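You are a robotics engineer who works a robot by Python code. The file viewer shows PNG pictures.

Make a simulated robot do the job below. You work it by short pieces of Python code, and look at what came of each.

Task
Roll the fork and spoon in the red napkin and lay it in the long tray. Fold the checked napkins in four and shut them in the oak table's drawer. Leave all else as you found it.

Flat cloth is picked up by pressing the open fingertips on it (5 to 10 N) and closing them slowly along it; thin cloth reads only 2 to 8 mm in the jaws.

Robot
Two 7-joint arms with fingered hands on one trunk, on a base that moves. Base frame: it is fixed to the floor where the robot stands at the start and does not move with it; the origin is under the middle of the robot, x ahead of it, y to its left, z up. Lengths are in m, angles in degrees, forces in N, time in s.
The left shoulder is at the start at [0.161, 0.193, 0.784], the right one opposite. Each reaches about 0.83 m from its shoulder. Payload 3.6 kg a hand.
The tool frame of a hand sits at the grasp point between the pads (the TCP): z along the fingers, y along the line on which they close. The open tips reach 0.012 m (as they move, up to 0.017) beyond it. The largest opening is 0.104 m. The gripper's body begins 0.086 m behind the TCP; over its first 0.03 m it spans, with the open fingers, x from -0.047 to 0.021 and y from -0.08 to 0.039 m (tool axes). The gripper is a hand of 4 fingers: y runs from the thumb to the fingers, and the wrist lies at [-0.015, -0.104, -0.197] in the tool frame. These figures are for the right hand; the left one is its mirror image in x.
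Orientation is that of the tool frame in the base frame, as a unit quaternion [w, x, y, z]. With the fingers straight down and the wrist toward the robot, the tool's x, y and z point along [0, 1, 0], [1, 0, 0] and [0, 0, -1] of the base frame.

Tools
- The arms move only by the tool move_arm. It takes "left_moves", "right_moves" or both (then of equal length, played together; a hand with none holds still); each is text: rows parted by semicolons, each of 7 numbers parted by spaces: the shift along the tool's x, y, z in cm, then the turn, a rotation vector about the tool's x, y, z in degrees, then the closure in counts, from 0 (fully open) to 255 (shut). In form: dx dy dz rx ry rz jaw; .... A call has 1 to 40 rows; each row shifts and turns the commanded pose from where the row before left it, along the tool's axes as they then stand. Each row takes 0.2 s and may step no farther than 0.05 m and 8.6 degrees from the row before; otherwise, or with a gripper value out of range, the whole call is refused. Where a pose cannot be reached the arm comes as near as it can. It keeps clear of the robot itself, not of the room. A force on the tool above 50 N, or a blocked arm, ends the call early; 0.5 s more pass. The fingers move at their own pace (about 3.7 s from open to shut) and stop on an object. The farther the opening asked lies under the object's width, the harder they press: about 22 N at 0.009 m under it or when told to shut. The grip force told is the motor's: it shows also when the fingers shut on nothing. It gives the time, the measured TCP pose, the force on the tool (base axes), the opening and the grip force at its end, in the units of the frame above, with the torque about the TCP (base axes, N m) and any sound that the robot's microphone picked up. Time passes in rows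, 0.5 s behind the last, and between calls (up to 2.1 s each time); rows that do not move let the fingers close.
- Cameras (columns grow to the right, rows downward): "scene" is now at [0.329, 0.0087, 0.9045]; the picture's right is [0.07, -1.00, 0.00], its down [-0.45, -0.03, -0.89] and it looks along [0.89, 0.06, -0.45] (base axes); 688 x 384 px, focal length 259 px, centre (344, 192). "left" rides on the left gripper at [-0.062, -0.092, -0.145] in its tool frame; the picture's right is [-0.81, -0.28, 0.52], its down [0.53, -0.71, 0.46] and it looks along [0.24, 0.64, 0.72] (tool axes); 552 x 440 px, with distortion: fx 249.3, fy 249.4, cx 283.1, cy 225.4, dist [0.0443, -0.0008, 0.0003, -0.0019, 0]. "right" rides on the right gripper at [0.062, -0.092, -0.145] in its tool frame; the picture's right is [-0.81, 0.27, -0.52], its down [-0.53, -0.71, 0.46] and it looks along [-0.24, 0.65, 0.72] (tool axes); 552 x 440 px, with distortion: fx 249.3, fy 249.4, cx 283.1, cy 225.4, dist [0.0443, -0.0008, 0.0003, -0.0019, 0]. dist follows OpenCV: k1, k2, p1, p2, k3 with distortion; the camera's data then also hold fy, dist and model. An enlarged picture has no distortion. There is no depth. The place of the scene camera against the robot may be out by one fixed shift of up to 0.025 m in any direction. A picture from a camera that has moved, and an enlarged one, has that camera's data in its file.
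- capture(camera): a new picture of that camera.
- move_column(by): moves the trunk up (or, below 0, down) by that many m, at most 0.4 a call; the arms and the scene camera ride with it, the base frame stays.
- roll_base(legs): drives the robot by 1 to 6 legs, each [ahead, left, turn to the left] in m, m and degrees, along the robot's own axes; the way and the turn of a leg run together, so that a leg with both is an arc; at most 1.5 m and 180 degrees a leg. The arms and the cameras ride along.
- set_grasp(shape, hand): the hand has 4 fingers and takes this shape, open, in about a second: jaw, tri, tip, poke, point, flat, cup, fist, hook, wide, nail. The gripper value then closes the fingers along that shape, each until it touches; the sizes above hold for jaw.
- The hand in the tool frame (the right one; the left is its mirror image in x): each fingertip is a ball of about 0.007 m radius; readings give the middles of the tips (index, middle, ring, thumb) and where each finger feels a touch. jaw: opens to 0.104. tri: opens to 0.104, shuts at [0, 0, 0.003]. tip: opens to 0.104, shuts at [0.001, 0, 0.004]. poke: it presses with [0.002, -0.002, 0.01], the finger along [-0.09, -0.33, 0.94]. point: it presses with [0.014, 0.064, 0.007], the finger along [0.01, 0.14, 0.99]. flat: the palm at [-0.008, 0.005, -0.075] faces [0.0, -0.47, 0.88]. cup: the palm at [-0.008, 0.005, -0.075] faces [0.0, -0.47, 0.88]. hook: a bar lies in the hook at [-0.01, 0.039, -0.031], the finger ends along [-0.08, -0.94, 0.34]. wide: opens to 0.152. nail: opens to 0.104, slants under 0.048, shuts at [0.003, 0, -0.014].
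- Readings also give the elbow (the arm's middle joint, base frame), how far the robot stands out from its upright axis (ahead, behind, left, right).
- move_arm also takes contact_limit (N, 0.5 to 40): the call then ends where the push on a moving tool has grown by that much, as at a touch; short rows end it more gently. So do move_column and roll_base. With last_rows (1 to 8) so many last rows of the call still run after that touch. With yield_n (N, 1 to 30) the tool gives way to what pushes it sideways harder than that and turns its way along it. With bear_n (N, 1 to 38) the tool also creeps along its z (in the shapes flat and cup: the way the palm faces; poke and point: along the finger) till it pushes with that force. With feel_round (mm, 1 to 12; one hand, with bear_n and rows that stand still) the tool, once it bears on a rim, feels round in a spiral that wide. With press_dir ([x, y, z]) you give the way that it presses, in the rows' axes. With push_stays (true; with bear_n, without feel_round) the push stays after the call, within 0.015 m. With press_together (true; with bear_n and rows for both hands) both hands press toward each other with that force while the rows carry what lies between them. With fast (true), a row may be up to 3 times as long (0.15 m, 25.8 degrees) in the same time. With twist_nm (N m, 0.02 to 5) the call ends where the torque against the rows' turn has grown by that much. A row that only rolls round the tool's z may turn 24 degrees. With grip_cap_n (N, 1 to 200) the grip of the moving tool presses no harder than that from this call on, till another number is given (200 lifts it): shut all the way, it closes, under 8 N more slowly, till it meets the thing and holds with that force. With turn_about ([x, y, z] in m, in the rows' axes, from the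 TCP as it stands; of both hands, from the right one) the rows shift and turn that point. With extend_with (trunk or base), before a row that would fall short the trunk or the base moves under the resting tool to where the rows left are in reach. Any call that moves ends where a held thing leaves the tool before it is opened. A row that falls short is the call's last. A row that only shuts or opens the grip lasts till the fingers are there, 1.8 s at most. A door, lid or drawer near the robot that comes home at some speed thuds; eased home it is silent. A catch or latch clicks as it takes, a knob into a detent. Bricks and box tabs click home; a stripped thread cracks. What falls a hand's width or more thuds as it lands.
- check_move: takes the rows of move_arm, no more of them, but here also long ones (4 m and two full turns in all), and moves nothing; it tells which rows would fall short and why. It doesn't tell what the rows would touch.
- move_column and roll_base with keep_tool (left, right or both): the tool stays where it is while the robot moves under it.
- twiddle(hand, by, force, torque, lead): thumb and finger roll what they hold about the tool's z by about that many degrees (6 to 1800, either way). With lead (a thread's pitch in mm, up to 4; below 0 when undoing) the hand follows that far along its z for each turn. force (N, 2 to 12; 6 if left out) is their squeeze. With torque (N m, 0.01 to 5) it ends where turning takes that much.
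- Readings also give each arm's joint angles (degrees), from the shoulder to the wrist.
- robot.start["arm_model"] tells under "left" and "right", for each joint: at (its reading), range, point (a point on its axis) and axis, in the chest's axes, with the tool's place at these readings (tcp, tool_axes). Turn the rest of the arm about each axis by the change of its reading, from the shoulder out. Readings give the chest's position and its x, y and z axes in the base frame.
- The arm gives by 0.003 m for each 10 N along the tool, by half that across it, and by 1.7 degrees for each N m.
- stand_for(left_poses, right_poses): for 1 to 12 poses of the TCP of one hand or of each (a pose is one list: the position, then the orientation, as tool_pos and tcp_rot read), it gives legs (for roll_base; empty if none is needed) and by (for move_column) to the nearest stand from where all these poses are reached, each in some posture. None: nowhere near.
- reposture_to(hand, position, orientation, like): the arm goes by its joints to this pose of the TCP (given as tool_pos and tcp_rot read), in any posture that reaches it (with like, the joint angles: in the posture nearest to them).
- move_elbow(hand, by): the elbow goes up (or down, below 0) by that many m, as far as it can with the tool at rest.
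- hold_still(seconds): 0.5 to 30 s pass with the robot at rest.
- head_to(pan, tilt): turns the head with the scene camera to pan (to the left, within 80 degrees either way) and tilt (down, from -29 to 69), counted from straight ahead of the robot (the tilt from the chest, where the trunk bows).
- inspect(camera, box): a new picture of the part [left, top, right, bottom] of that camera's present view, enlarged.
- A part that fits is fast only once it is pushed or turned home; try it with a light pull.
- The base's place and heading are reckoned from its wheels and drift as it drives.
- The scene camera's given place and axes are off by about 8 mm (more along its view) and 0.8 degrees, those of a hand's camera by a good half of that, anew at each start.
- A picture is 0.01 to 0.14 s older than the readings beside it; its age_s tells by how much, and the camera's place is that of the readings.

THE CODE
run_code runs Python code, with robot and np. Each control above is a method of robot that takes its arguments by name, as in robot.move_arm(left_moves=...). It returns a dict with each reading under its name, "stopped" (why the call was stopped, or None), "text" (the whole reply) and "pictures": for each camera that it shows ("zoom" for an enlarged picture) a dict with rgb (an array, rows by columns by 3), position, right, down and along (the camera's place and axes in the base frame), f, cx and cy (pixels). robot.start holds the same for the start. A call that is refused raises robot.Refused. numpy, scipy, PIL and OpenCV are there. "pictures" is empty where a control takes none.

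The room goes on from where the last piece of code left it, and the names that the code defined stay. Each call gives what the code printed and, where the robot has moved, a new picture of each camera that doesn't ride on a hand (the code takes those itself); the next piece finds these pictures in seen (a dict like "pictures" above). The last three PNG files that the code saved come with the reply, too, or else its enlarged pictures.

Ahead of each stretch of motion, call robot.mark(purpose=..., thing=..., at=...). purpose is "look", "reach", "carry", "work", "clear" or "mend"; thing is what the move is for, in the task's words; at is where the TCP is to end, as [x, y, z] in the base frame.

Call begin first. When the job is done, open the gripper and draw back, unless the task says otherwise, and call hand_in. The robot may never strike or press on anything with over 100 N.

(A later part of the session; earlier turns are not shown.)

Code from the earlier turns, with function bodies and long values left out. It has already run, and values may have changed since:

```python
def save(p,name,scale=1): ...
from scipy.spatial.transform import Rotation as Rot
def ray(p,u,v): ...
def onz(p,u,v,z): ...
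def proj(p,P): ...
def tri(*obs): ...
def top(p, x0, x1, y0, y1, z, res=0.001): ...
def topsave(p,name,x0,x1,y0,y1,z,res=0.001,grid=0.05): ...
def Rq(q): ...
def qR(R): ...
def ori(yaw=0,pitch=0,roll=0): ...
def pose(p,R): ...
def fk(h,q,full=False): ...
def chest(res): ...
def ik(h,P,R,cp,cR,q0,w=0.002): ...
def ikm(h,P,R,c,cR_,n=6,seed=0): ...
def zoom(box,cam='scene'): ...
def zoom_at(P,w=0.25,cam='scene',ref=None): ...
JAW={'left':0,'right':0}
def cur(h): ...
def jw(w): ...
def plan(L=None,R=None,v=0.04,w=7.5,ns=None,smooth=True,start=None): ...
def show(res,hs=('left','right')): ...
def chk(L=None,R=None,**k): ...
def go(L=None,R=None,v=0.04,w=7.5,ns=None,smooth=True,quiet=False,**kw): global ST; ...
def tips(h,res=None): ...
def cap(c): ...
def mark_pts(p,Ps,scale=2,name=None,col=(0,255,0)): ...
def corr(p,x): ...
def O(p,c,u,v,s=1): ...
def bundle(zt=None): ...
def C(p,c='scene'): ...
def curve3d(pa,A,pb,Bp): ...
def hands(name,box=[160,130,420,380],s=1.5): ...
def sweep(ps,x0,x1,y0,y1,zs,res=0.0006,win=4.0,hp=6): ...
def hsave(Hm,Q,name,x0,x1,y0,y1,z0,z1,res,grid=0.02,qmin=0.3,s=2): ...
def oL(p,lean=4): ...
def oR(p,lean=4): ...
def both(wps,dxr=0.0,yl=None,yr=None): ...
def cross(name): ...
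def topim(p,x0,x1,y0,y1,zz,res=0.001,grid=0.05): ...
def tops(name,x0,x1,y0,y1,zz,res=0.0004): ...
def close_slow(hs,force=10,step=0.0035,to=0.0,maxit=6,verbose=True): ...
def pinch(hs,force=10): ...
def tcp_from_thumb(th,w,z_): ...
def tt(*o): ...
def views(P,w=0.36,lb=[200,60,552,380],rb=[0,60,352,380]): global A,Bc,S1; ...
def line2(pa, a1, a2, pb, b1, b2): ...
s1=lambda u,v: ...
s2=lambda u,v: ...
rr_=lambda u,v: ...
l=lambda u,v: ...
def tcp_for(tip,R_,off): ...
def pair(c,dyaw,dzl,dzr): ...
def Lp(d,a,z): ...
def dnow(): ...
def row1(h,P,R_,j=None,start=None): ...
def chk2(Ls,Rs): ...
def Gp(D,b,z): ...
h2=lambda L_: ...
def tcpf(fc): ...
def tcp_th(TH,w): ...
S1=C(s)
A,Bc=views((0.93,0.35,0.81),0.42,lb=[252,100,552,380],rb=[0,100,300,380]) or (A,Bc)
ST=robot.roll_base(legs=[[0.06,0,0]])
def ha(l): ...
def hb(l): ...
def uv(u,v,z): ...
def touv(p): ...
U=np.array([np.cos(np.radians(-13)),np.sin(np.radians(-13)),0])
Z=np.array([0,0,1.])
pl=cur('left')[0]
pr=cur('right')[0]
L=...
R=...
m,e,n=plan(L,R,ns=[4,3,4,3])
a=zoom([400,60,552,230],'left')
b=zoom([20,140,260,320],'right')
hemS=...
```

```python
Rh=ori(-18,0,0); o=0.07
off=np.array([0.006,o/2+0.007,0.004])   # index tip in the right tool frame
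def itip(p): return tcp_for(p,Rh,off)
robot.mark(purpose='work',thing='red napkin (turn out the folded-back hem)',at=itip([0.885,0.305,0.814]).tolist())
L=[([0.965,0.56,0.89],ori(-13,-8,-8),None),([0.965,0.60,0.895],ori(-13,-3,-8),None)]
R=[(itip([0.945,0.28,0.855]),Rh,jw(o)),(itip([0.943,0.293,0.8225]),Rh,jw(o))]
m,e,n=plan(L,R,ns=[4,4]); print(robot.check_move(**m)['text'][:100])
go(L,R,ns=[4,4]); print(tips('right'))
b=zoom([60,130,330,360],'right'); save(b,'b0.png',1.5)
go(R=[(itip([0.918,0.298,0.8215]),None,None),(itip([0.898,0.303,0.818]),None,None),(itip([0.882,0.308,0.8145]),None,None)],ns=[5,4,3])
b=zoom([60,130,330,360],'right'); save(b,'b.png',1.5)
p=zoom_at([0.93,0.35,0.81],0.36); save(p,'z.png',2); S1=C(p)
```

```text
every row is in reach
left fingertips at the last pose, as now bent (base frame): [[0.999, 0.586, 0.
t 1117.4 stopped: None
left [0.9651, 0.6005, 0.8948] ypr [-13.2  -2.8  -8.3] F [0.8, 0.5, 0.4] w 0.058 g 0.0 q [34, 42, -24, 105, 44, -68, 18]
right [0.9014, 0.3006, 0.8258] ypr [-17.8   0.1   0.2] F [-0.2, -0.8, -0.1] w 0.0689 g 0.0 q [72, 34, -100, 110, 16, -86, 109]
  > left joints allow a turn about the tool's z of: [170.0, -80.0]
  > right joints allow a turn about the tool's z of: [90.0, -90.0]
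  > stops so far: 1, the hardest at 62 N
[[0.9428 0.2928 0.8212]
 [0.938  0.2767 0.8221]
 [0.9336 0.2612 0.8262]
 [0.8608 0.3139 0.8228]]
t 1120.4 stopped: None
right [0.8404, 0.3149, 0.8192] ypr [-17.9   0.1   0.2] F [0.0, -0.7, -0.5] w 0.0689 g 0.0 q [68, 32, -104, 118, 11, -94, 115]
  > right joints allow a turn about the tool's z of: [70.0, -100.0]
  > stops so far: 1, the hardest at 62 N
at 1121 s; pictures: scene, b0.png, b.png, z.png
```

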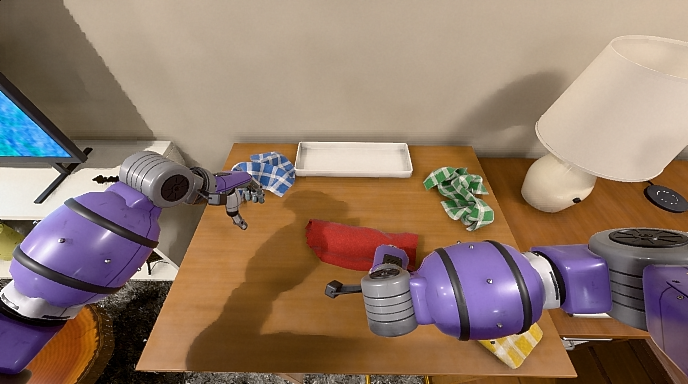

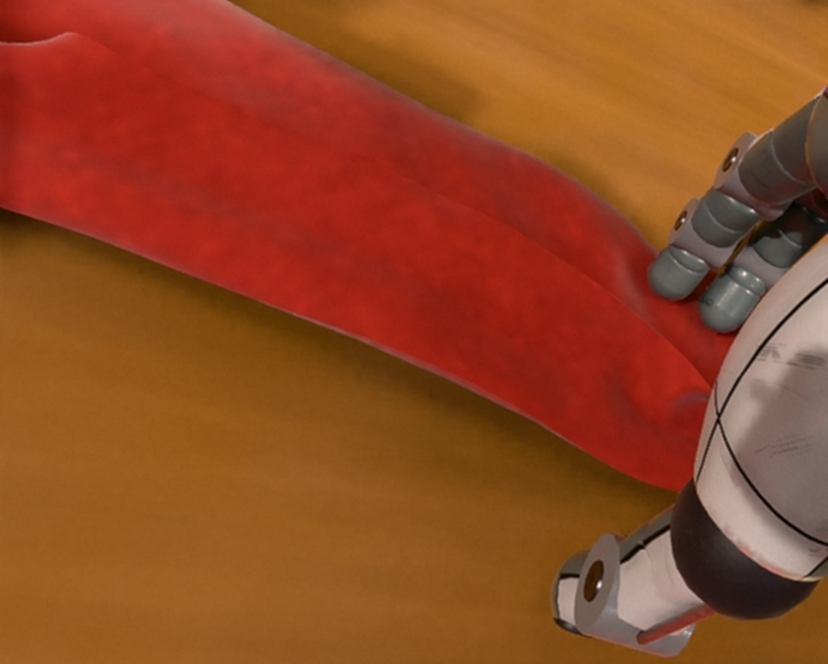

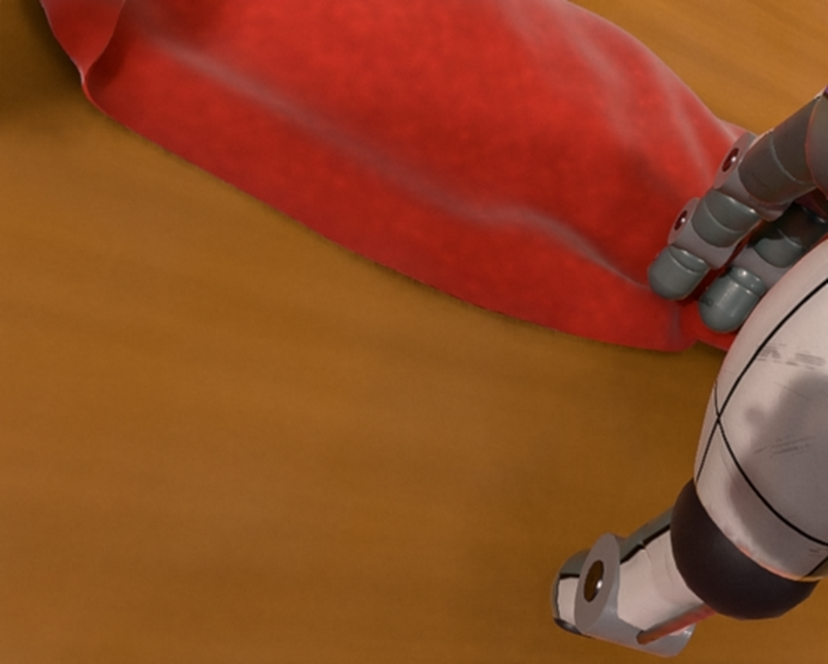

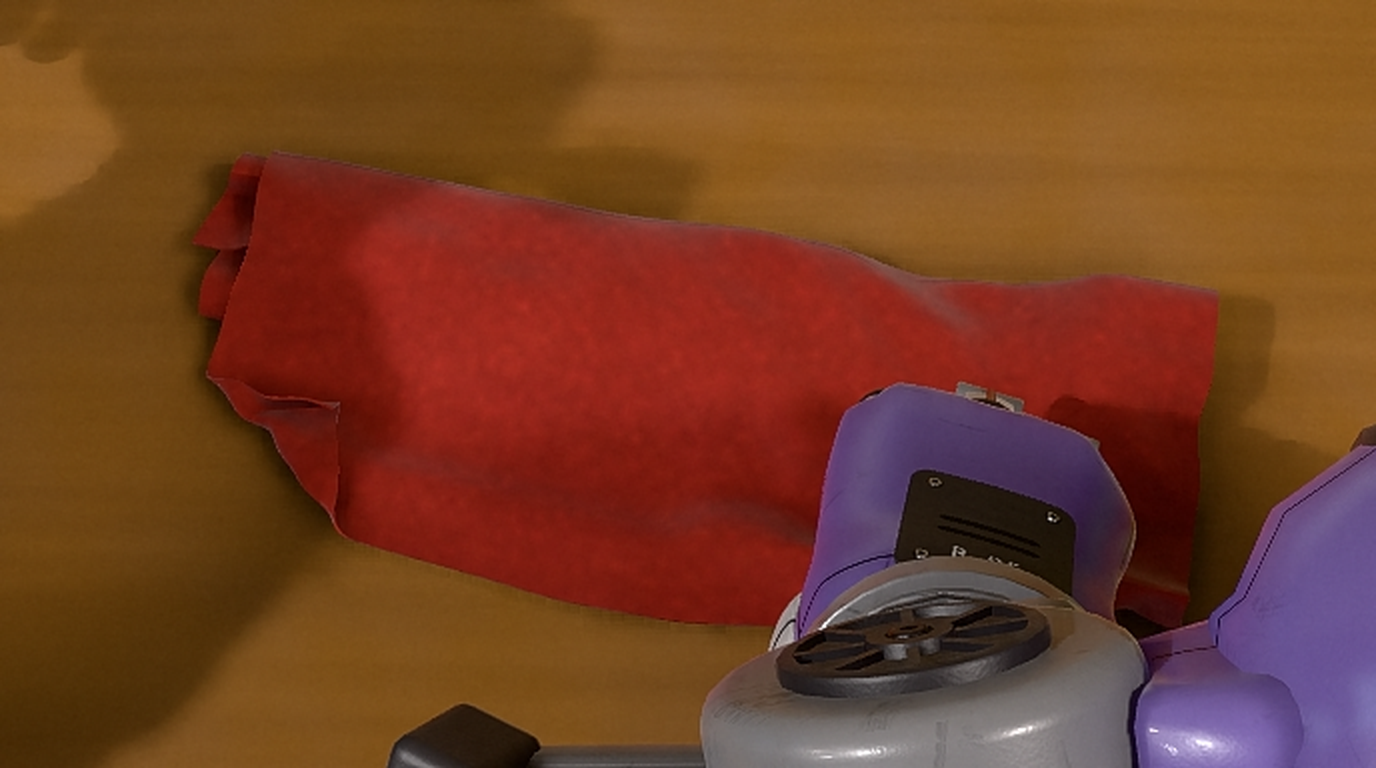

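```python
def pose(p,R_): 
    q=R_.as_quat(); return [float(x) for x in p]+[float(q[3]),float(q[0]),float(q[1]),float(q[2])]
print({k:ST[k] for k in ST if 'chest' in k or 'stands' in k or 'elbow' in k})
print(ST['text'][:1500])
for pt in (0,15,30,40):
    Lp=[pose([0.974,0.466,0.815],ori(-11,0,0)),pose([1.266,0.49,0.89],ori(0,pt,0)),pose([1.222,0.49,0.835],ori(0,pt,0))]
    Rp=[pose([0.93,0.222,0.815],ori(-11,0,0)),pose([1.266,0.24,0.89],ori(0,pt,0)),pose([1.222,0.24,0.835],ori(0,pt,0))]
    r=robot.stand_for(left_poses=Lp,right_poses=Rp); print(pt,r and r['text'][:200])
```

```text
{'left_elbow': [0.62, 0.779, 1.051], 'right_elbow': [0.738, 0.054, 1.095], 'stands out': [0.56, 0.26, 0.47, 0.4], 'chest position': [0.5014, 0.3875, 1.2769], 'chest axes': [[0.9597, 0.0018, -0.2812], [-0.0019, 1.0, 0.0], [0.2812, 0.0006, 0.9597]]}
clock: 1120.4
left_tool_pos: [0.9653, 0.6003, 0.895]
left_tcp_rot: [0.025, 0.78, 0.621, -0.071]
left_force: [0.8, 0.5, -0.1]
left_moment: [-0.06, 0.11, -0.06]
left_gripper_width: 0.058
left_finger_force: 0.0
left_shape: jaw
left_fingertips: [[-0.006, 0.0363, 0.0041], [0.0105, 0.0369, 0.0045], [0.0274, 0.0381, 0.0004], [0.0002, -0.0377, 0.0033]]
left_joint angles: [34.5, 41.6, -23.6, 104.9, 43.9, -67.5, 18.0]
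left_elbow: [0.62, 0.779, 1.051]
right_tool_pos: [0.8404, 0.3149, 0.8192]
right_tcp_rot: [0.0, 0.808, 0.588, 0.002]
right_force: [0.0, -0.7, -0.5]
right_moment: [0.07, -0.01, 0.07]
right_gripper_width: 0.0689
right_finger_force: 0.0
right_shape: jaw
right_fingertips: [[0.0052, 0.0418, 0.0047], [-0.0116, 0.0422, 0.0038], [-0.0277, 0.0427, -0.0004], [0.0002, -0.0427, 0.0029]]
right_joint angles: [68.5, 32.1, -103.6, 117.7, 10.8, -93.7, 115.1]
right_elbow: [0.738, 0.054, 1.095]
right joints allow a turn about the tool's z of: [70.0, -100.0]
trunk travel left (down, up): [-0.494, 0.042]
robot x, y, heading: [0.4825, 0.3887, 0.0]
stands out: [0.56, 0.26, 0.47, 0.4]
chest position: [0.5014, 0.3875, 1.2769]
chest axes: [[0.9597, 0.0018, -0.2812], [-0.0019, 1.0, 0.0], [0.2812, 0.0006, 0.9597]]
head pan, tilt: [0.0, 50.0]
stops so far: 1, the hardest at 62 N
0 legs: None
by: None
15 legs: []
by: -0.4
30 legs: []
by: -0.4
40 legs: []
by: -0.4
at 1121 s; pictures: scene
```

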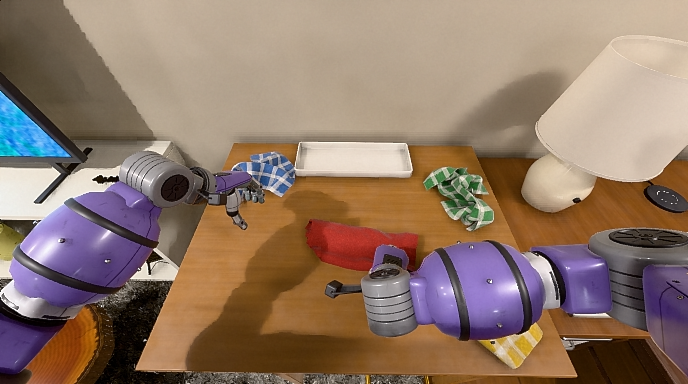

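```python
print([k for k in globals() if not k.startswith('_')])
am=robot.start['arm_model']; import json
print(json.dumps(am['right'])[:1800])
print({k:robot.start[k] for k in robot.start if 'chest' in k or 'trunk' in k or 'stands' in k})
```

```text
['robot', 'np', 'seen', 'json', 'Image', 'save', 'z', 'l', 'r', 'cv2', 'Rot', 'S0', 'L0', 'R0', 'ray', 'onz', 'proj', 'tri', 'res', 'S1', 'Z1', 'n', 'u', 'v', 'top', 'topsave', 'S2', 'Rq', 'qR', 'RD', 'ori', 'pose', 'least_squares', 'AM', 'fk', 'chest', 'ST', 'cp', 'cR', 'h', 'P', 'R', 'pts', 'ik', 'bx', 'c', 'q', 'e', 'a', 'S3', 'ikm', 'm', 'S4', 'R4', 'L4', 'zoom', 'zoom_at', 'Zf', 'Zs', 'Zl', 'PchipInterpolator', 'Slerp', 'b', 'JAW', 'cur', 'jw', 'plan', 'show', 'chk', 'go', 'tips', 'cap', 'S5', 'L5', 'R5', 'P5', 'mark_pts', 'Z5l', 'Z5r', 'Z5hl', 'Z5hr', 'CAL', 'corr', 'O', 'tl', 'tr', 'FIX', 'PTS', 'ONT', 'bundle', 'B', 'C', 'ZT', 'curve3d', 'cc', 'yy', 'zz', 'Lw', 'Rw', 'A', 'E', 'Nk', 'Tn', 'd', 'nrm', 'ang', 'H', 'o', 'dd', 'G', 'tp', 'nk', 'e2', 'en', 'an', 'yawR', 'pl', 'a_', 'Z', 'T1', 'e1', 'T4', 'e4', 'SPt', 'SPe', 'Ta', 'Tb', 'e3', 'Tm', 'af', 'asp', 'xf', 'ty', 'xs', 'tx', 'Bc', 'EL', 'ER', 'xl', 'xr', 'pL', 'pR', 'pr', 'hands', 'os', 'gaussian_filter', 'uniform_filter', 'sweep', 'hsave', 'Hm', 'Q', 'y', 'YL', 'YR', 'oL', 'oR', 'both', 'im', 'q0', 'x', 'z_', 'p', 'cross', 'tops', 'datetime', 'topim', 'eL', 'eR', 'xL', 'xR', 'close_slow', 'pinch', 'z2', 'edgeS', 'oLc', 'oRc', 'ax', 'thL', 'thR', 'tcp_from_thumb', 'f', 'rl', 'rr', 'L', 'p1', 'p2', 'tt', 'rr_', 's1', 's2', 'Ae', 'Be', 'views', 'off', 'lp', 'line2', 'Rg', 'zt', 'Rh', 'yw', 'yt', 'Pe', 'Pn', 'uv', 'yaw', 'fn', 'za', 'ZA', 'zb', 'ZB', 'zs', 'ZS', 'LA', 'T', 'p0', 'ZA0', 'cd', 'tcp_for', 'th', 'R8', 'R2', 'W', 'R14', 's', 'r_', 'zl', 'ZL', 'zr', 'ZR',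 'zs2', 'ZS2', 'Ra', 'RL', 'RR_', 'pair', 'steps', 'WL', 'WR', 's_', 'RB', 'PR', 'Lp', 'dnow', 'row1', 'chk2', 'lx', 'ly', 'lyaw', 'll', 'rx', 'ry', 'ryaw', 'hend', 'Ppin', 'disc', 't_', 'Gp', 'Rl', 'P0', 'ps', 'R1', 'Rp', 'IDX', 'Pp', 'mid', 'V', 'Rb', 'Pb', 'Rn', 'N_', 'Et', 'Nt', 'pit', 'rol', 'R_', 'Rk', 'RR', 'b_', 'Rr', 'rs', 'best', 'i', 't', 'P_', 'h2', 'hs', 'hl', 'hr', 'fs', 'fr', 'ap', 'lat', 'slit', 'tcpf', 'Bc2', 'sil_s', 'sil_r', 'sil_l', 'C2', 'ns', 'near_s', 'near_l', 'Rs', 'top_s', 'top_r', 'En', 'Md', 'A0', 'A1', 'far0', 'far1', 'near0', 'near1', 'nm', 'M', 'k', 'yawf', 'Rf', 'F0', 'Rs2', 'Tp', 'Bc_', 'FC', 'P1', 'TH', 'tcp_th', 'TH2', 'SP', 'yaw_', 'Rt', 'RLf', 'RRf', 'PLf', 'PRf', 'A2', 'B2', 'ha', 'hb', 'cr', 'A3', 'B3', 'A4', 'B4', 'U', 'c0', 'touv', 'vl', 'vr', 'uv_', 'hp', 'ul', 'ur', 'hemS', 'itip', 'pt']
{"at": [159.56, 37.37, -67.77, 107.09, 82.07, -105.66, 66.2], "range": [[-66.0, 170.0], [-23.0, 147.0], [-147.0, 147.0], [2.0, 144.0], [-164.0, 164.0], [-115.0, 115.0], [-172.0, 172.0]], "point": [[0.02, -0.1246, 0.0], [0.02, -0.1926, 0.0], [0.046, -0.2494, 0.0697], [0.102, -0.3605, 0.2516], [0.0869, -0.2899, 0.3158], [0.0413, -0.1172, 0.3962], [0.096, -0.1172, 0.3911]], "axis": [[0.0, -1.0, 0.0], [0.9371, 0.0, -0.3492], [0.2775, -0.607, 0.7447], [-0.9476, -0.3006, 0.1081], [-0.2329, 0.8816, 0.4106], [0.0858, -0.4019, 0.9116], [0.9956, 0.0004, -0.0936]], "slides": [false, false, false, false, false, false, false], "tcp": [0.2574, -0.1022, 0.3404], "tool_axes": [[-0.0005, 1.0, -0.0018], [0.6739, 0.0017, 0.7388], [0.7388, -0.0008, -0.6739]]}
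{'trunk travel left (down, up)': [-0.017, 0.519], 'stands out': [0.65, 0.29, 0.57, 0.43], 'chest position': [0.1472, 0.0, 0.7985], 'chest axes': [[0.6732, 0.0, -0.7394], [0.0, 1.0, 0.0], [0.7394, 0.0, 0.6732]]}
at 1121 s; pictures: none, as the robot has not moved
```

```python
def chest_at(bx,by,down,lin=True):
    f=down/0.478 if lin else 0
    t=16.3+f*31.4
    return np.array([bx+0.019+f*0.128,by,1.277-down]),Rot.from_euler('y',t,degrees=True).as_matrix()
seqL=[([0.974,0.466,0.815],ori(-11,0,0)),([1.1,0.48,0.90],ori(-5,15,0)),([1.262,0.49,0.885],ori(0,30,0)),([1.222,0.49,0.835],ori(0,25,0))]
seqR=[([0.93,0.222,0.815],ori(-11,0,0)),([1.1,0.23,0.90],ori(-5,15,0)),([1.262,0.24,0.885],ori(0,30,0)),([1.222,0.24,0.835],ori(0,25,0))]
for bx in (0.4825,0.52):
  for down in (0,0.08,0.14,0.2):
    for lin in (False,True):
        if down==0 and lin: continue
        c,cR_=chest_at(bx,0.3887,down,lin); out=[]
        for h,sq in (('left',seqL),('right',seqR)):
            q=ST[h+'_joint angles']
            for P,R_ in sq:
                q,e,a=ik(h,P,R_,c,cR_,q); out.append('%d/%d'%(e*1000,q[3]))
        print(bx,down,lin,out)
```

```text
0.4825 0 False ['0/95', '0/84', '15/11', '5/11', '0/107', '0/87', '11/11', '1/11']
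0.4825 0.08 False ['0/106', '0/93', '0/36', '0/47', '0/119', '0/95', '0/39', '0/49']
0.4825 0.08 True ['0/111', '0/99', '0/50', '0/57', '0/123', '0/101', '0/52', '0/59']
0.4825 0.14 False ['0/112', '0/97', '0/48', '0/58', '0/125', '0/99', '0/50', '0/60']
0.4825 0.14 True ['0/120', '0/106', '0/65', '0/72', '0/133', '0/108', '0/67', '0/74']
0.4825 0.2 False ['0/116', '0/98', '0/53', '0/64', '0/129', '0/100', '0/56', '0/66']
0.4825 0.2 True ['0/127', '0/111', '0/75', '0/83', '0/140', '0/113', '0/77', '0/84']
0.52 0 False ['0/103', '0/94', '0/39', '0/44', '0/114', '0/96', '0/42', '0/47']
0.52 0.08 False ['0/114', '0/103', '0/58', '0/64', '0/126', '0/105', '0/60', '0/66']
0.52 0.08 True ['0/119', '0/108', '0/66', '0/71', '0/130', '0/110', '0/68', '0/73']
0.52 0.14 False ['0/120', '0/107', '0/65', '0/72', '0/133', '0/109', '0/67', '0/74']
0.52 0.14 True ['0/128', '0/115', '0/79', '0/84', '0/140', '0/117', '0/80', '0/86']
0.52 0.2 False ['0/124', '0/108', '0/70', '0/78', '0/137', '0/110', '0/71', '0/80']
0.52 0.2 True ['0/135', '0/120', '0/87', '0/94', '15/141', '0/122', '0/89', '0/95']
at 1121 s; pictures: none, as the robot has not moved
```

```python
robot.mark(purpose='reach',thing='red napkin roll (its two ends)',at=[0.93,0.21,0.86])
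pr=cur('right')[0]
L=[([0.968,0.56,0.885],ori(-12,-1,-5),None),([0.973,0.50,0.87],ori(-11,0,-2),jw(0.064)),([0.974,0.485,0.86],ori(-11,0,0),jw(0.064))]
R=[(pr+[0.0,-0.005,0.03],None,None),([0.90,0.235,0.868],ori(-14,0,2),jw(0.064)),([0.93,0.205,0.86],ori(-11,0,0),jw(0.064))]
go(L,R,ns=[3,4,3],quiet=True)
ST=robot.move_column(by=-0.09,keep_tool='both'); show(ST); print(ST['chest position'],ST['chest axes'][0],ST['stands out'])
views([0.95,0.345,0.82],0.38,lb=[200,160,452,400],rb=[100,160,352,400])
topsave(S1,'top.png',0.84,1.04,0.17,0.52,0.812,0.0003,0.02)
```

```text
t 1125.0 stopped: None
left [0.9741, 0.4848, 0.8606] ypr [-10.7  -0.    0.2] F [0.9, 0.5, 0.3] w 0.0648 g 0.0 q [52, 25, -32, 121, 18, -93, 31]
right [0.9294, 0.2048, 0.8606] ypr [-11.2   0.1  -0.2] F [0.1, -0.7, -0.1] w 0.0641 g 0.1 q [96, 59, -92, 133, 30, -83, 92]
  > stops so far: 1, the hardest at 62 N
[0.5361, 0.3875, 1.1822] [0.8849, 0.0016, -0.4658] [0.56, 0.26, 0.38, 0.51]
at 1125 s; pictures: scene, h.png, z.png, top.png
```

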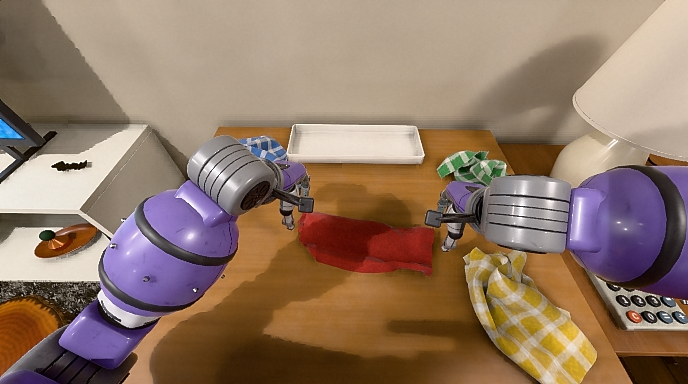

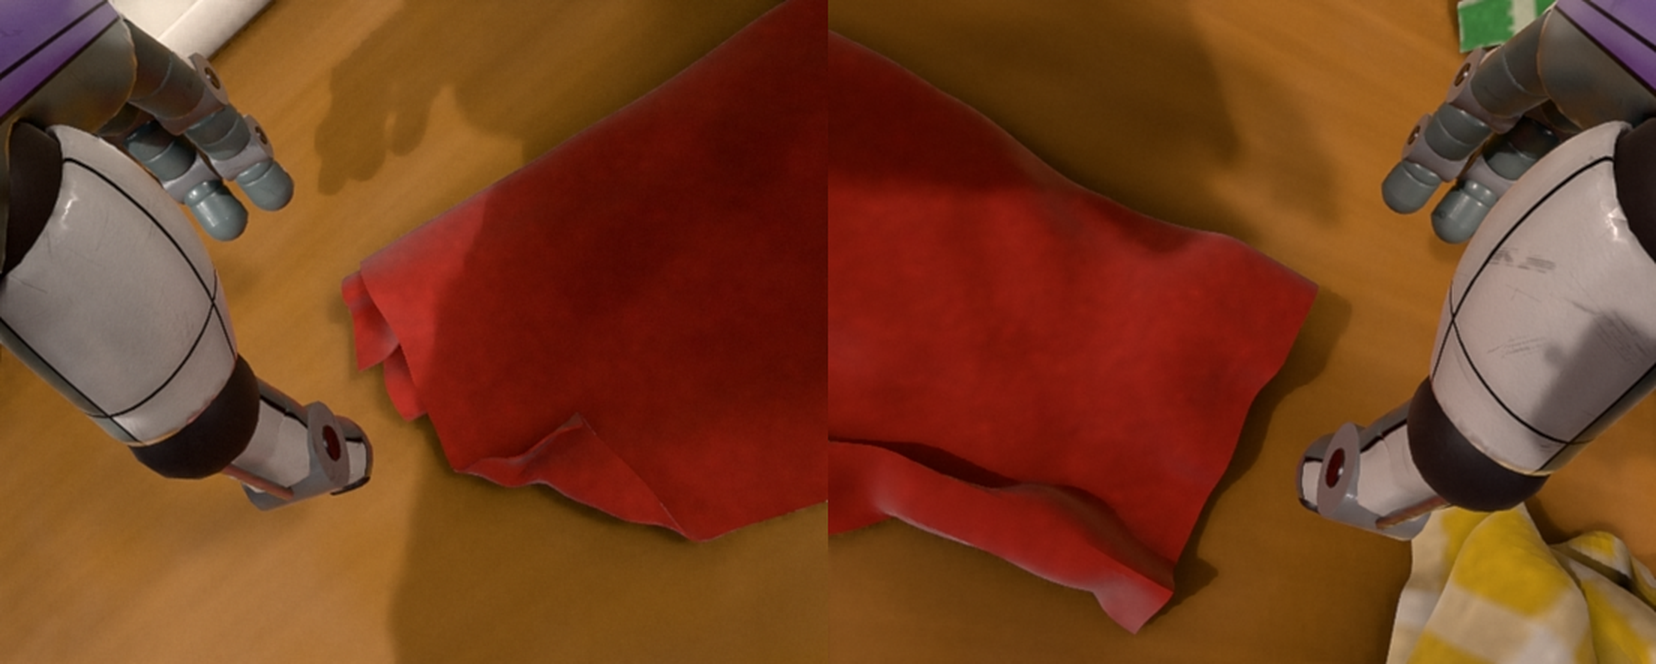

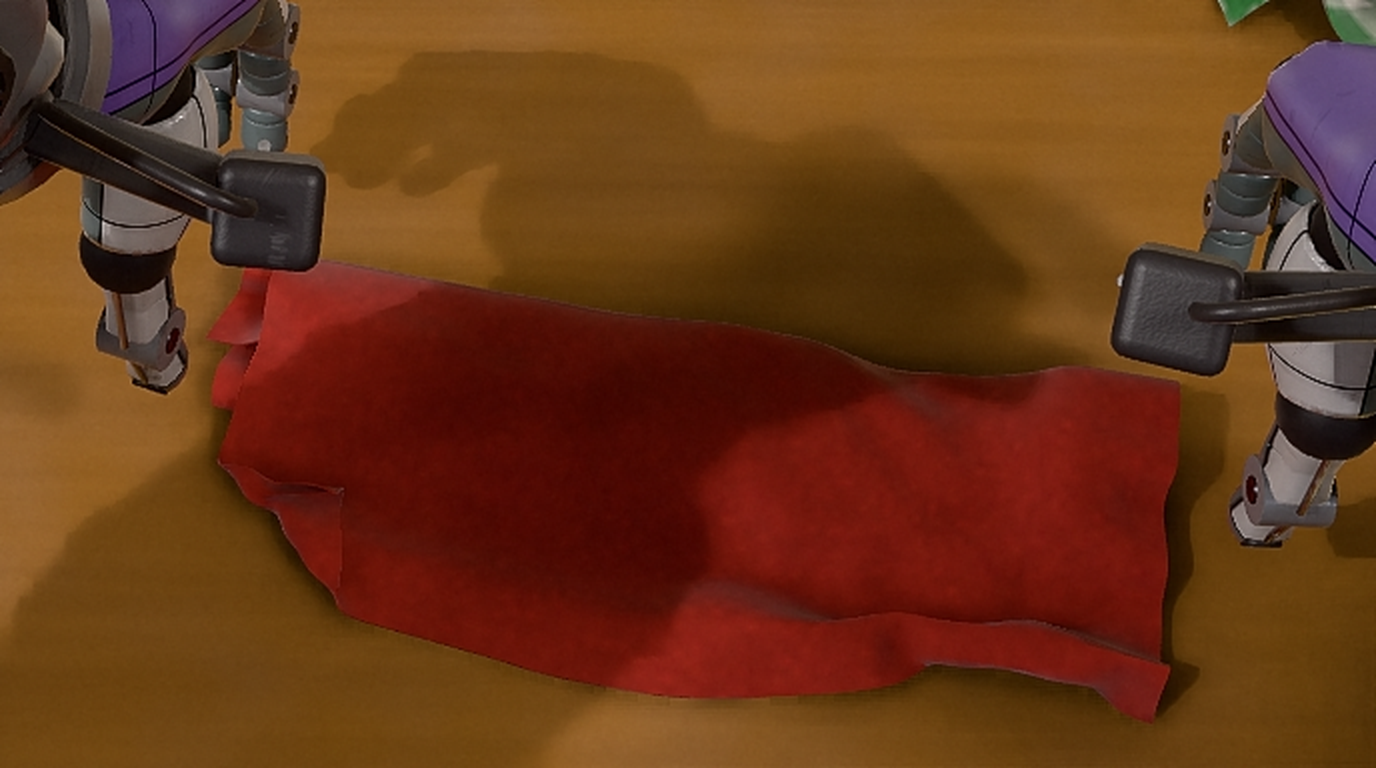

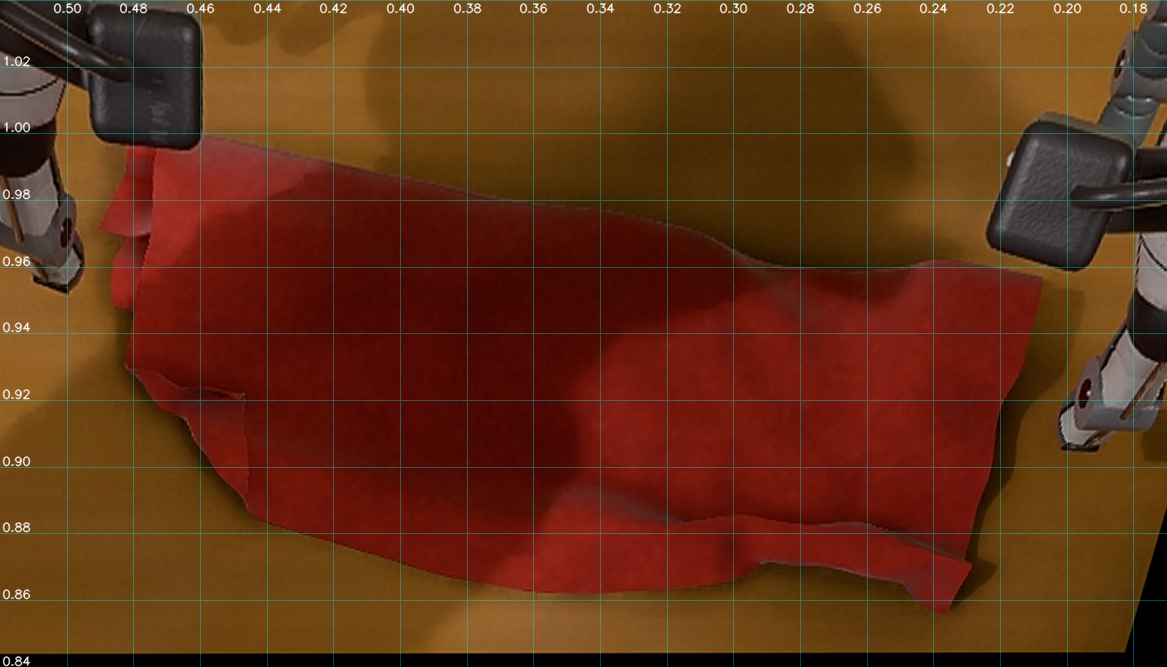

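```python
pl=np.array([0.974,0.465,0.8165]); pr=np.array([0.932,0.2245,0.8165])
robot.mark(purpose='reach',thing='red napkin roll (its two ends)',at=pr.tolist())
go([(pl+Z*0.02,ori(-11,-0.5,0),jw(0.06)),(pl,None,None)],[(pr+Z*0.02,ori(-11,-0.5,0),jw(0.06)),(pr,None,None)],ns=[3,3])
hands('h0.png',[200,160,440,380],1.5)
robot.mark(purpose='work',thing='red napkin roll (pinch its ends)',at=pr.tolist())
go([(None,None)],[(None,None)],ns=[3],bear_n=2.5,grip_cap_n=8,quiet=True)
r=close_slow(['left','right'],2.5,to=0.03,step=0.004); show(ST)
hands('h.png',[200,160,440,380],1.5)
```

```text
t 1126.6 stopped: None
left [0.9736, 0.4649, 0.8154] ypr [-11.2  -0.7   0.1] F [0.8, 0.6, 0.1] w 0.0615 g 0.0 q [49, 22, -36, 116, 14, -86, 32]
right [0.932, 0.2248, 0.8156] ypr [-10.9  -0.4   0.2] F [0.0, -1.0, -0.1] w 0.0601 g 0.0 q [91, 54, -93, 127, 24, -80, 94]
  > left joints allow a turn about the tool's z of: [210.0, -80.0]
  > right joints allow a turn about the tool's z of: [90.0, -60.0]
  > stops so far: 1, the hardest at 62 N
0 None [(0.0207, 0.7, 3.0, 0.8119), (0.0216, 0.7, 2.5, 0.8118)]
t 1132.6 stopped: None
left [0.9736, 0.4648, 0.8119] ypr [-11.2  -0.5   0.1] F [1.5, 0.4, 3.0] w 0.0207 g 0.7 q [48, 22, -36, 116, 13, -85, 32]
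right [0.932, 0.2253, 0.8118] ypr [-10.9  -0.5   0.3] F [0.5, -0.9, 2.5] w 0.0216 g 0.7 q [90, 54, -93, 127, 24, -80, 94]
  > left_mean force: [0.89, 0.52, 2.48]
  > left_touch: [[-0.009, 0.0188, 0.0118], -, -, -]
  > right_mean force: [0.25, -1.05, 2.61]
  > left joints allow a turn about the tool's z of: [210.0, -80.0]
  > right joints allow a turn about the tool's z of: [90.0, -60.0]
  > stops so far: 1, the hardest at 62 N
at 1133 s; pictures: scene, h0.png, h.png
```

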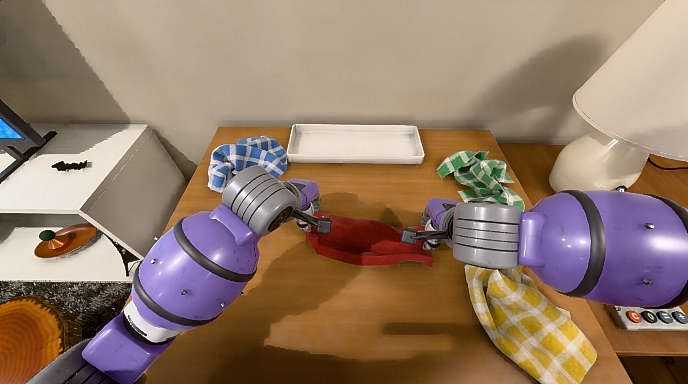

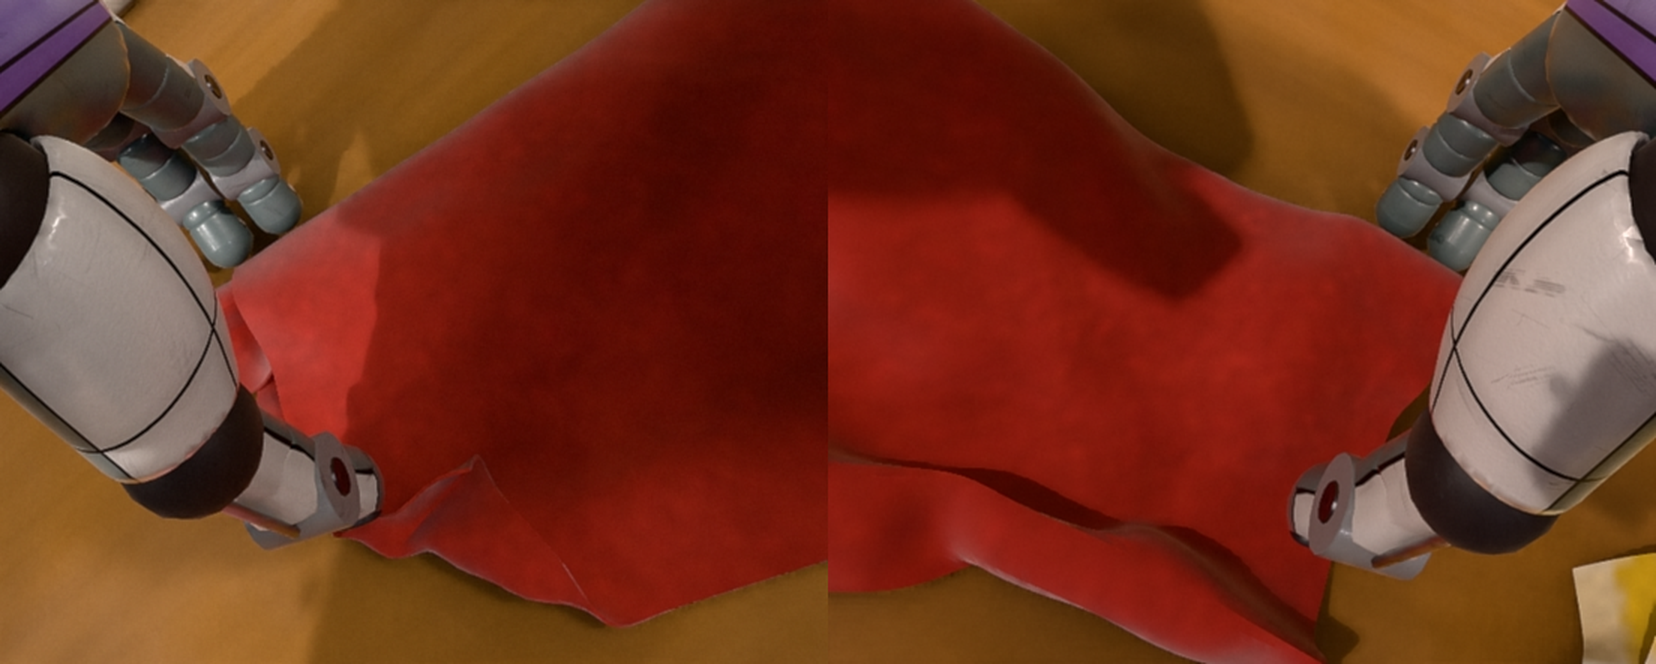

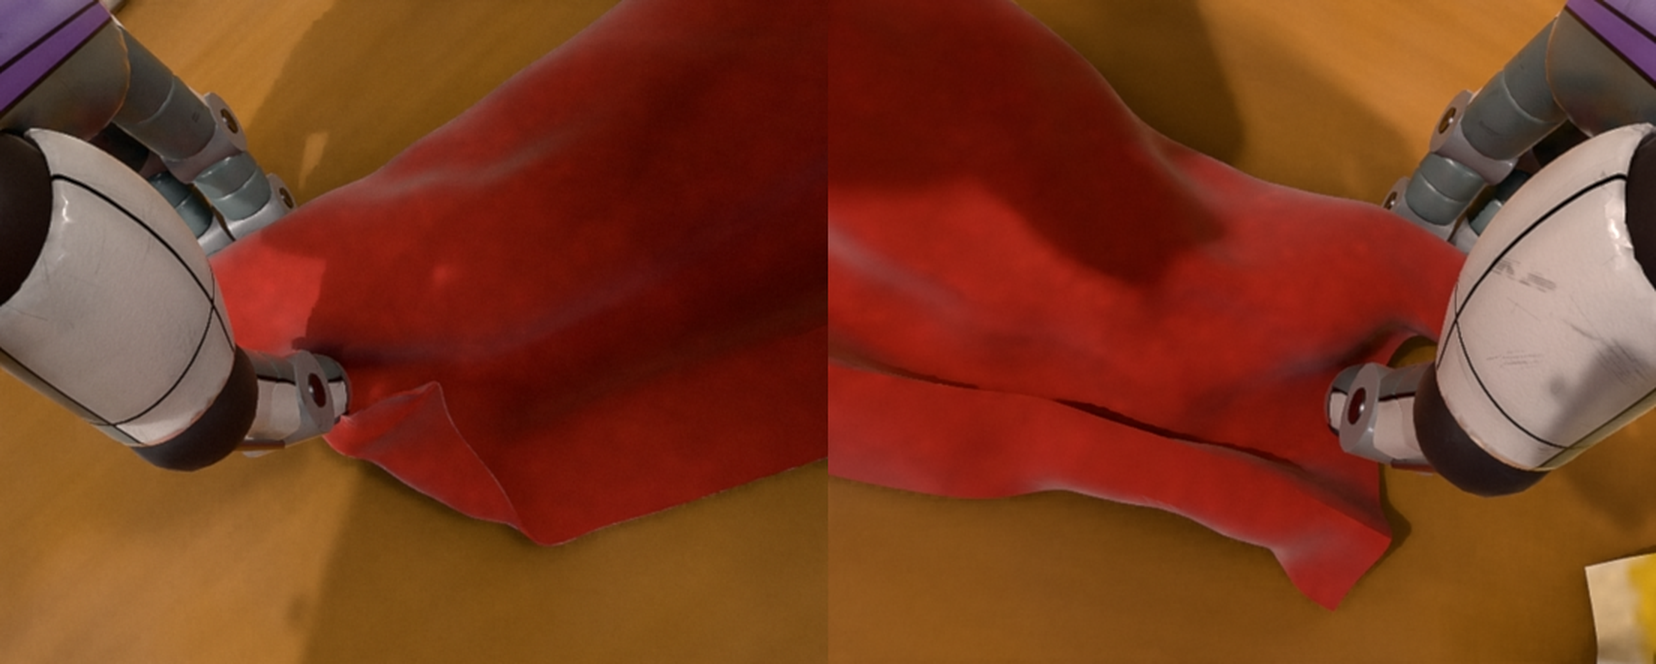

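```python
b=zoom([235,235,315,315],'right'); save(b,'b.png',1.6); B3=C(b,'right')
p=zoom_at([0.925,0.235,0.81],0.14); save(p,'z.png',2); S2=C(p)
print(tips('right')); print(tips('left'))
```

```text
[[0.9498 0.2284 0.8083]
 [0.9487 0.2113 0.8074]
 [0.9395 0.1962 0.8115]
 [0.9163 0.2281 0.8094]]
[[0.9902 0.4558 0.8073]
 [0.9943 0.4718 0.8081]
 [0.9915 0.4874 0.8116]
 [0.9583 0.4679 0.8095]]
at 1133 s; pictures: b.png, z.png
```

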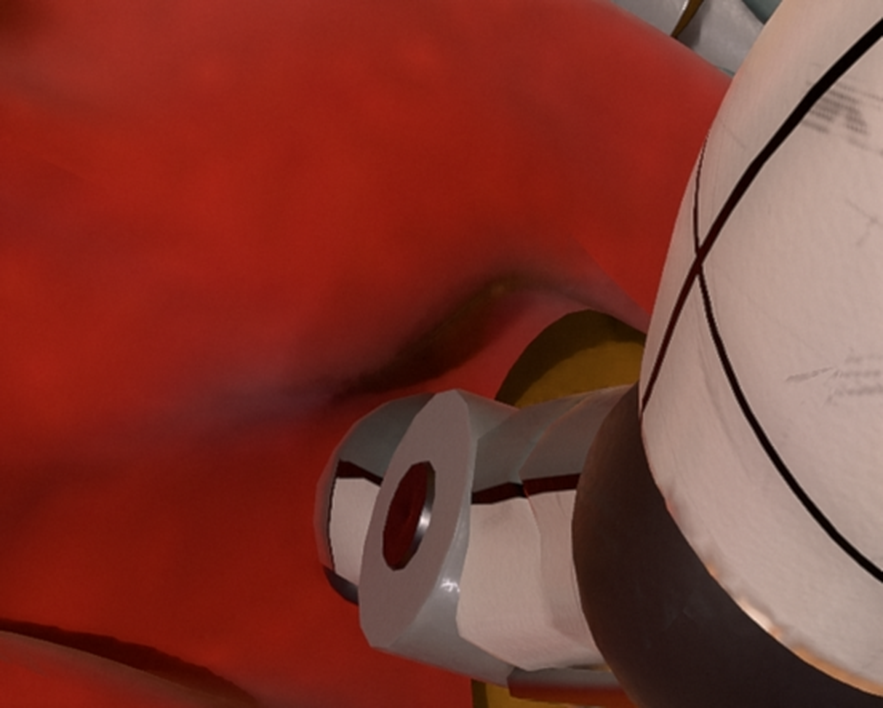

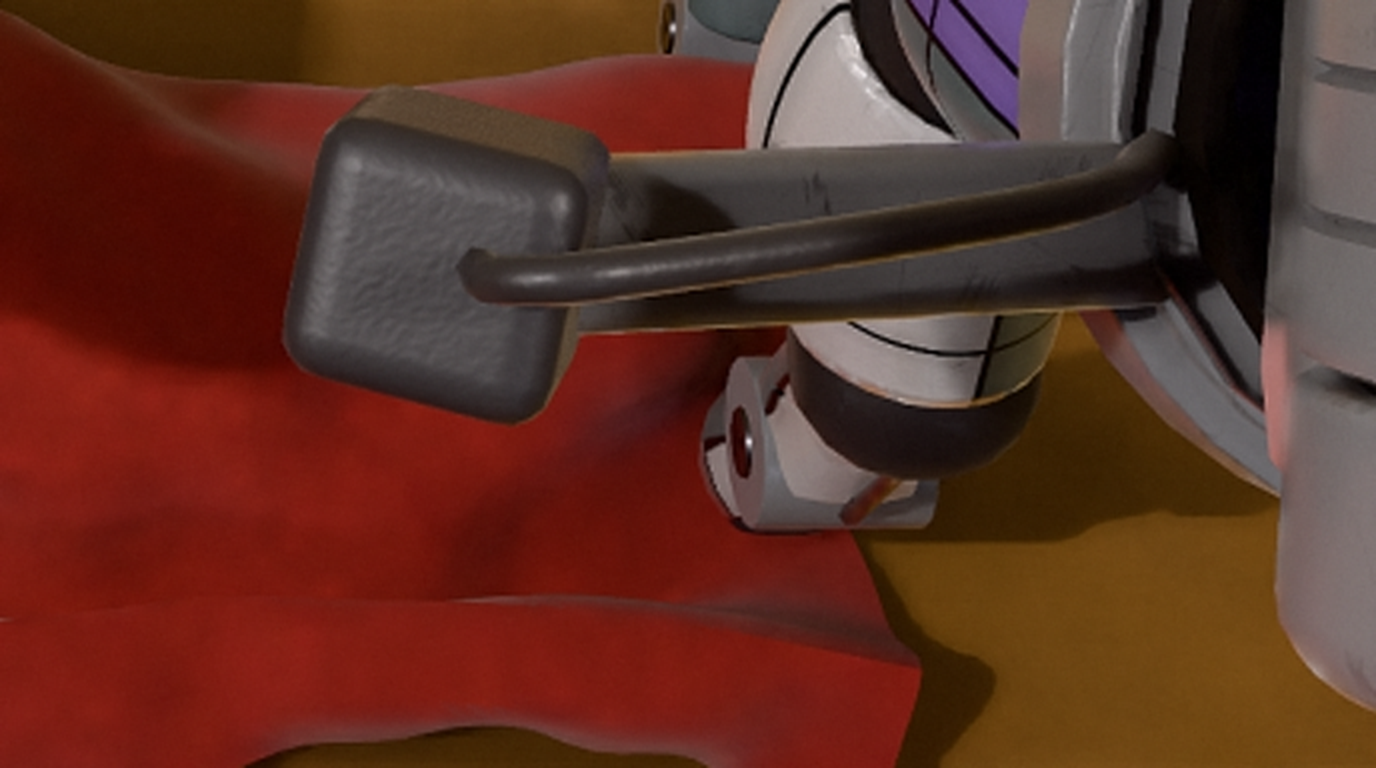

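```python
JAW['left']=jw(0.021); JAW['right']=jw(0.021)
go([(None,None,jw(0.012)),(None,None,255),(None,None)],[(None,None,jw(0.012)),(None,None,255),(None,None)],ns=[3,1,2],smooth=False,bear_n=2.5,grip_cap_n=16)
print(ST['left_fingertips']); print(ST['right_fingertips'])
hands('h.png',[200,160,440,380],1.5)
```

```text
t 1136.0 stopped: None
left [0.973, 0.4644, 0.813] ypr [-11.2  -0.7   0.1] F [0.5, 0.2, 2.3] w 0.0 g 16.2 q [48, 22, -36, 116, 13, -86, 31]
right [0.9318, 0.2245, 0.8126] ypr [-10.9  -0.4   0.2] F [0.0, -1.5, 2.2] w 0.0 g 16.3 q [90, 54, -93, 127, 24, -80, 94]
  > left_mean force: [0.95, 0.55, 2.88]
  > right_mean force: [0.0, -0.94, 2.79]
  > right_touch: [[0.0074, 0.0099, 0.0132], -, -, -]
  > left joints allow a turn about the tool's z of: [210.0, -80.0]
  > right joints allow a turn about the tool's z of: [90.0, -60.0]
  > stops so far: 1, the hardest at 62 N
[[-0.0088, 0.0059, 0.0055], [0.011, 0.0054, 0.0048], [0.0274, -0.0008, -0.0001], [-0.0011, -0.0091, 0.0041]]
[[0.0103, 0.0055, 0.0049], [-0.011, 0.0006, 0.0038], [-0.0286, 0.0003, -0.0008], [0.0003, -0.0024, 0.0029]]
at 1136 s; pictures: scene, h.png
```

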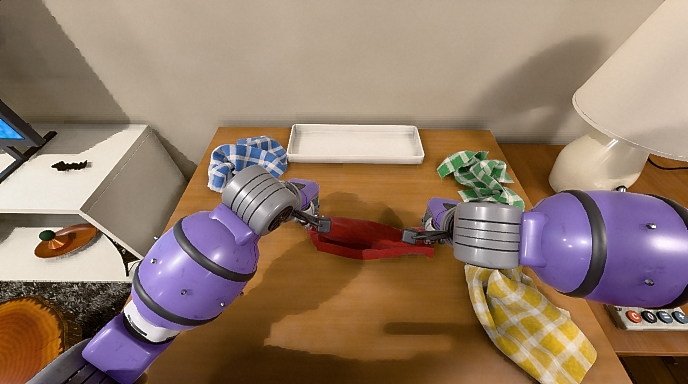

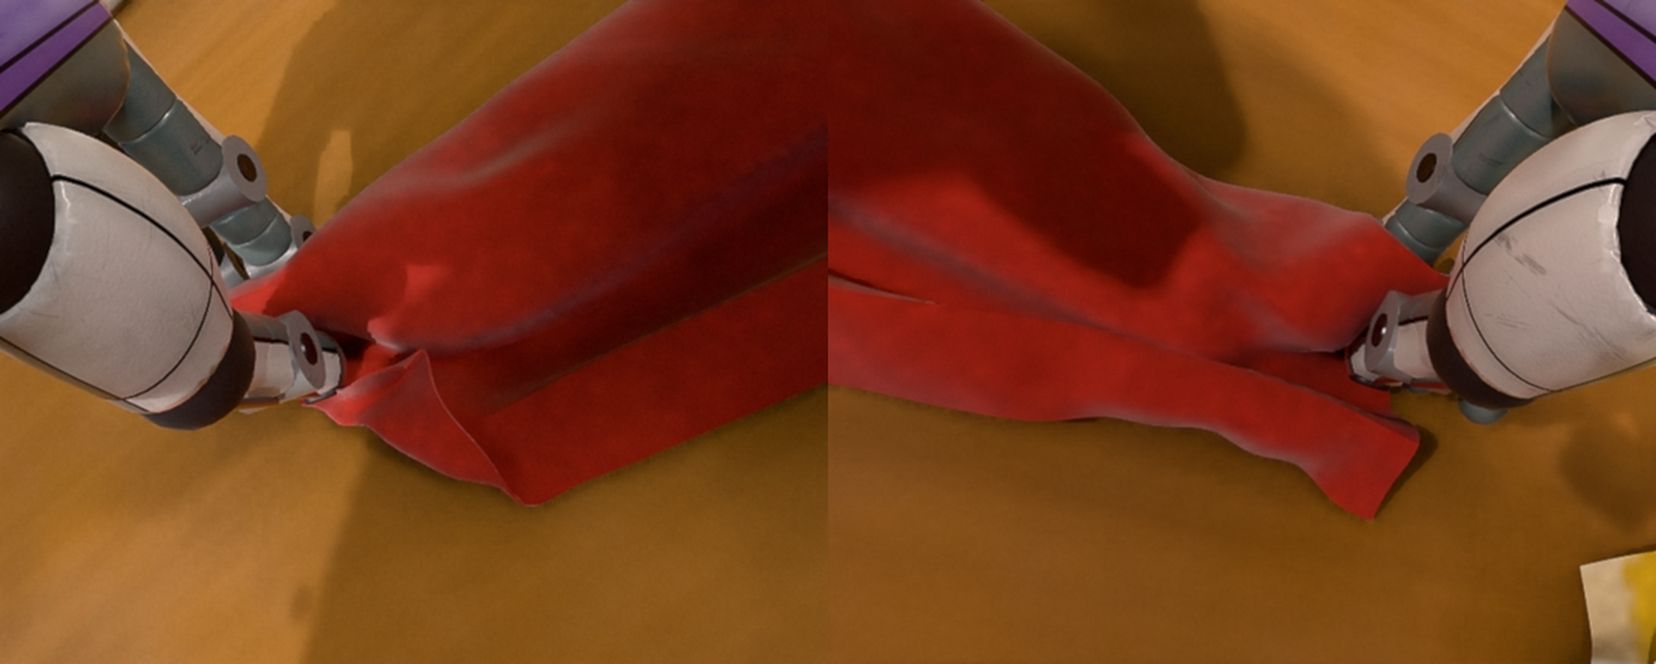

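```python
U=np.array([np.cos(np.radians(-10)),np.sin(np.radians(-10)),0]); V=np.array([-U[1],U[0],0])
pl=cur('left')[0]; pr=cur('right')[0]
robot.mark(purpose='carry',thing='red napkin roll with fork and spoon',at=[1.225,0.24,0.835])
go([(pl+Z*0.012,None,255),(pl+Z*0.032+U*0.004,ori(-11,4,0),None),(None,None)],[(pr+Z*0.012,None,255),(pr+Z*0.032+U*0.004,ori(-11,4,0),None),(None,None)],ns=[5,4,2],grip_cap_n=20)
views([0.95,0.345,0.83],0.36,lb=[220,120,552,400],rb=[0,120,332,400])
```

```text
t 1138.3 stopped: None
left [0.9776, 0.4647, 0.8437] ypr [-10.8   3.9   0. ] F [0.5, 0.1, -0.4] w 0.0 g 20.2 q [49, 23, -35, 120, 12, -87, 32]
right [0.9362, 0.2241, 0.8432] ypr [-10.8   3.9  -0.1] F [-0.2, -0.6, -0.7] w 0.0 g 20.3 q [91, 55, -92, 131, 22, -85, 94]
  > left_mean force: [0.6, 0.09, -0.26]
  > right_mean force: [0.22, -0.73, -0.51]
  > left joints allow a turn about the tool's z of: [220.0, -80.0]
  > right joints allow a turn about the tool's z of: [80.0, -250.0]
  > stops so far: 1, the hardest at 62 N
at 1139 s; pictures: scene, h.png, z.png
```

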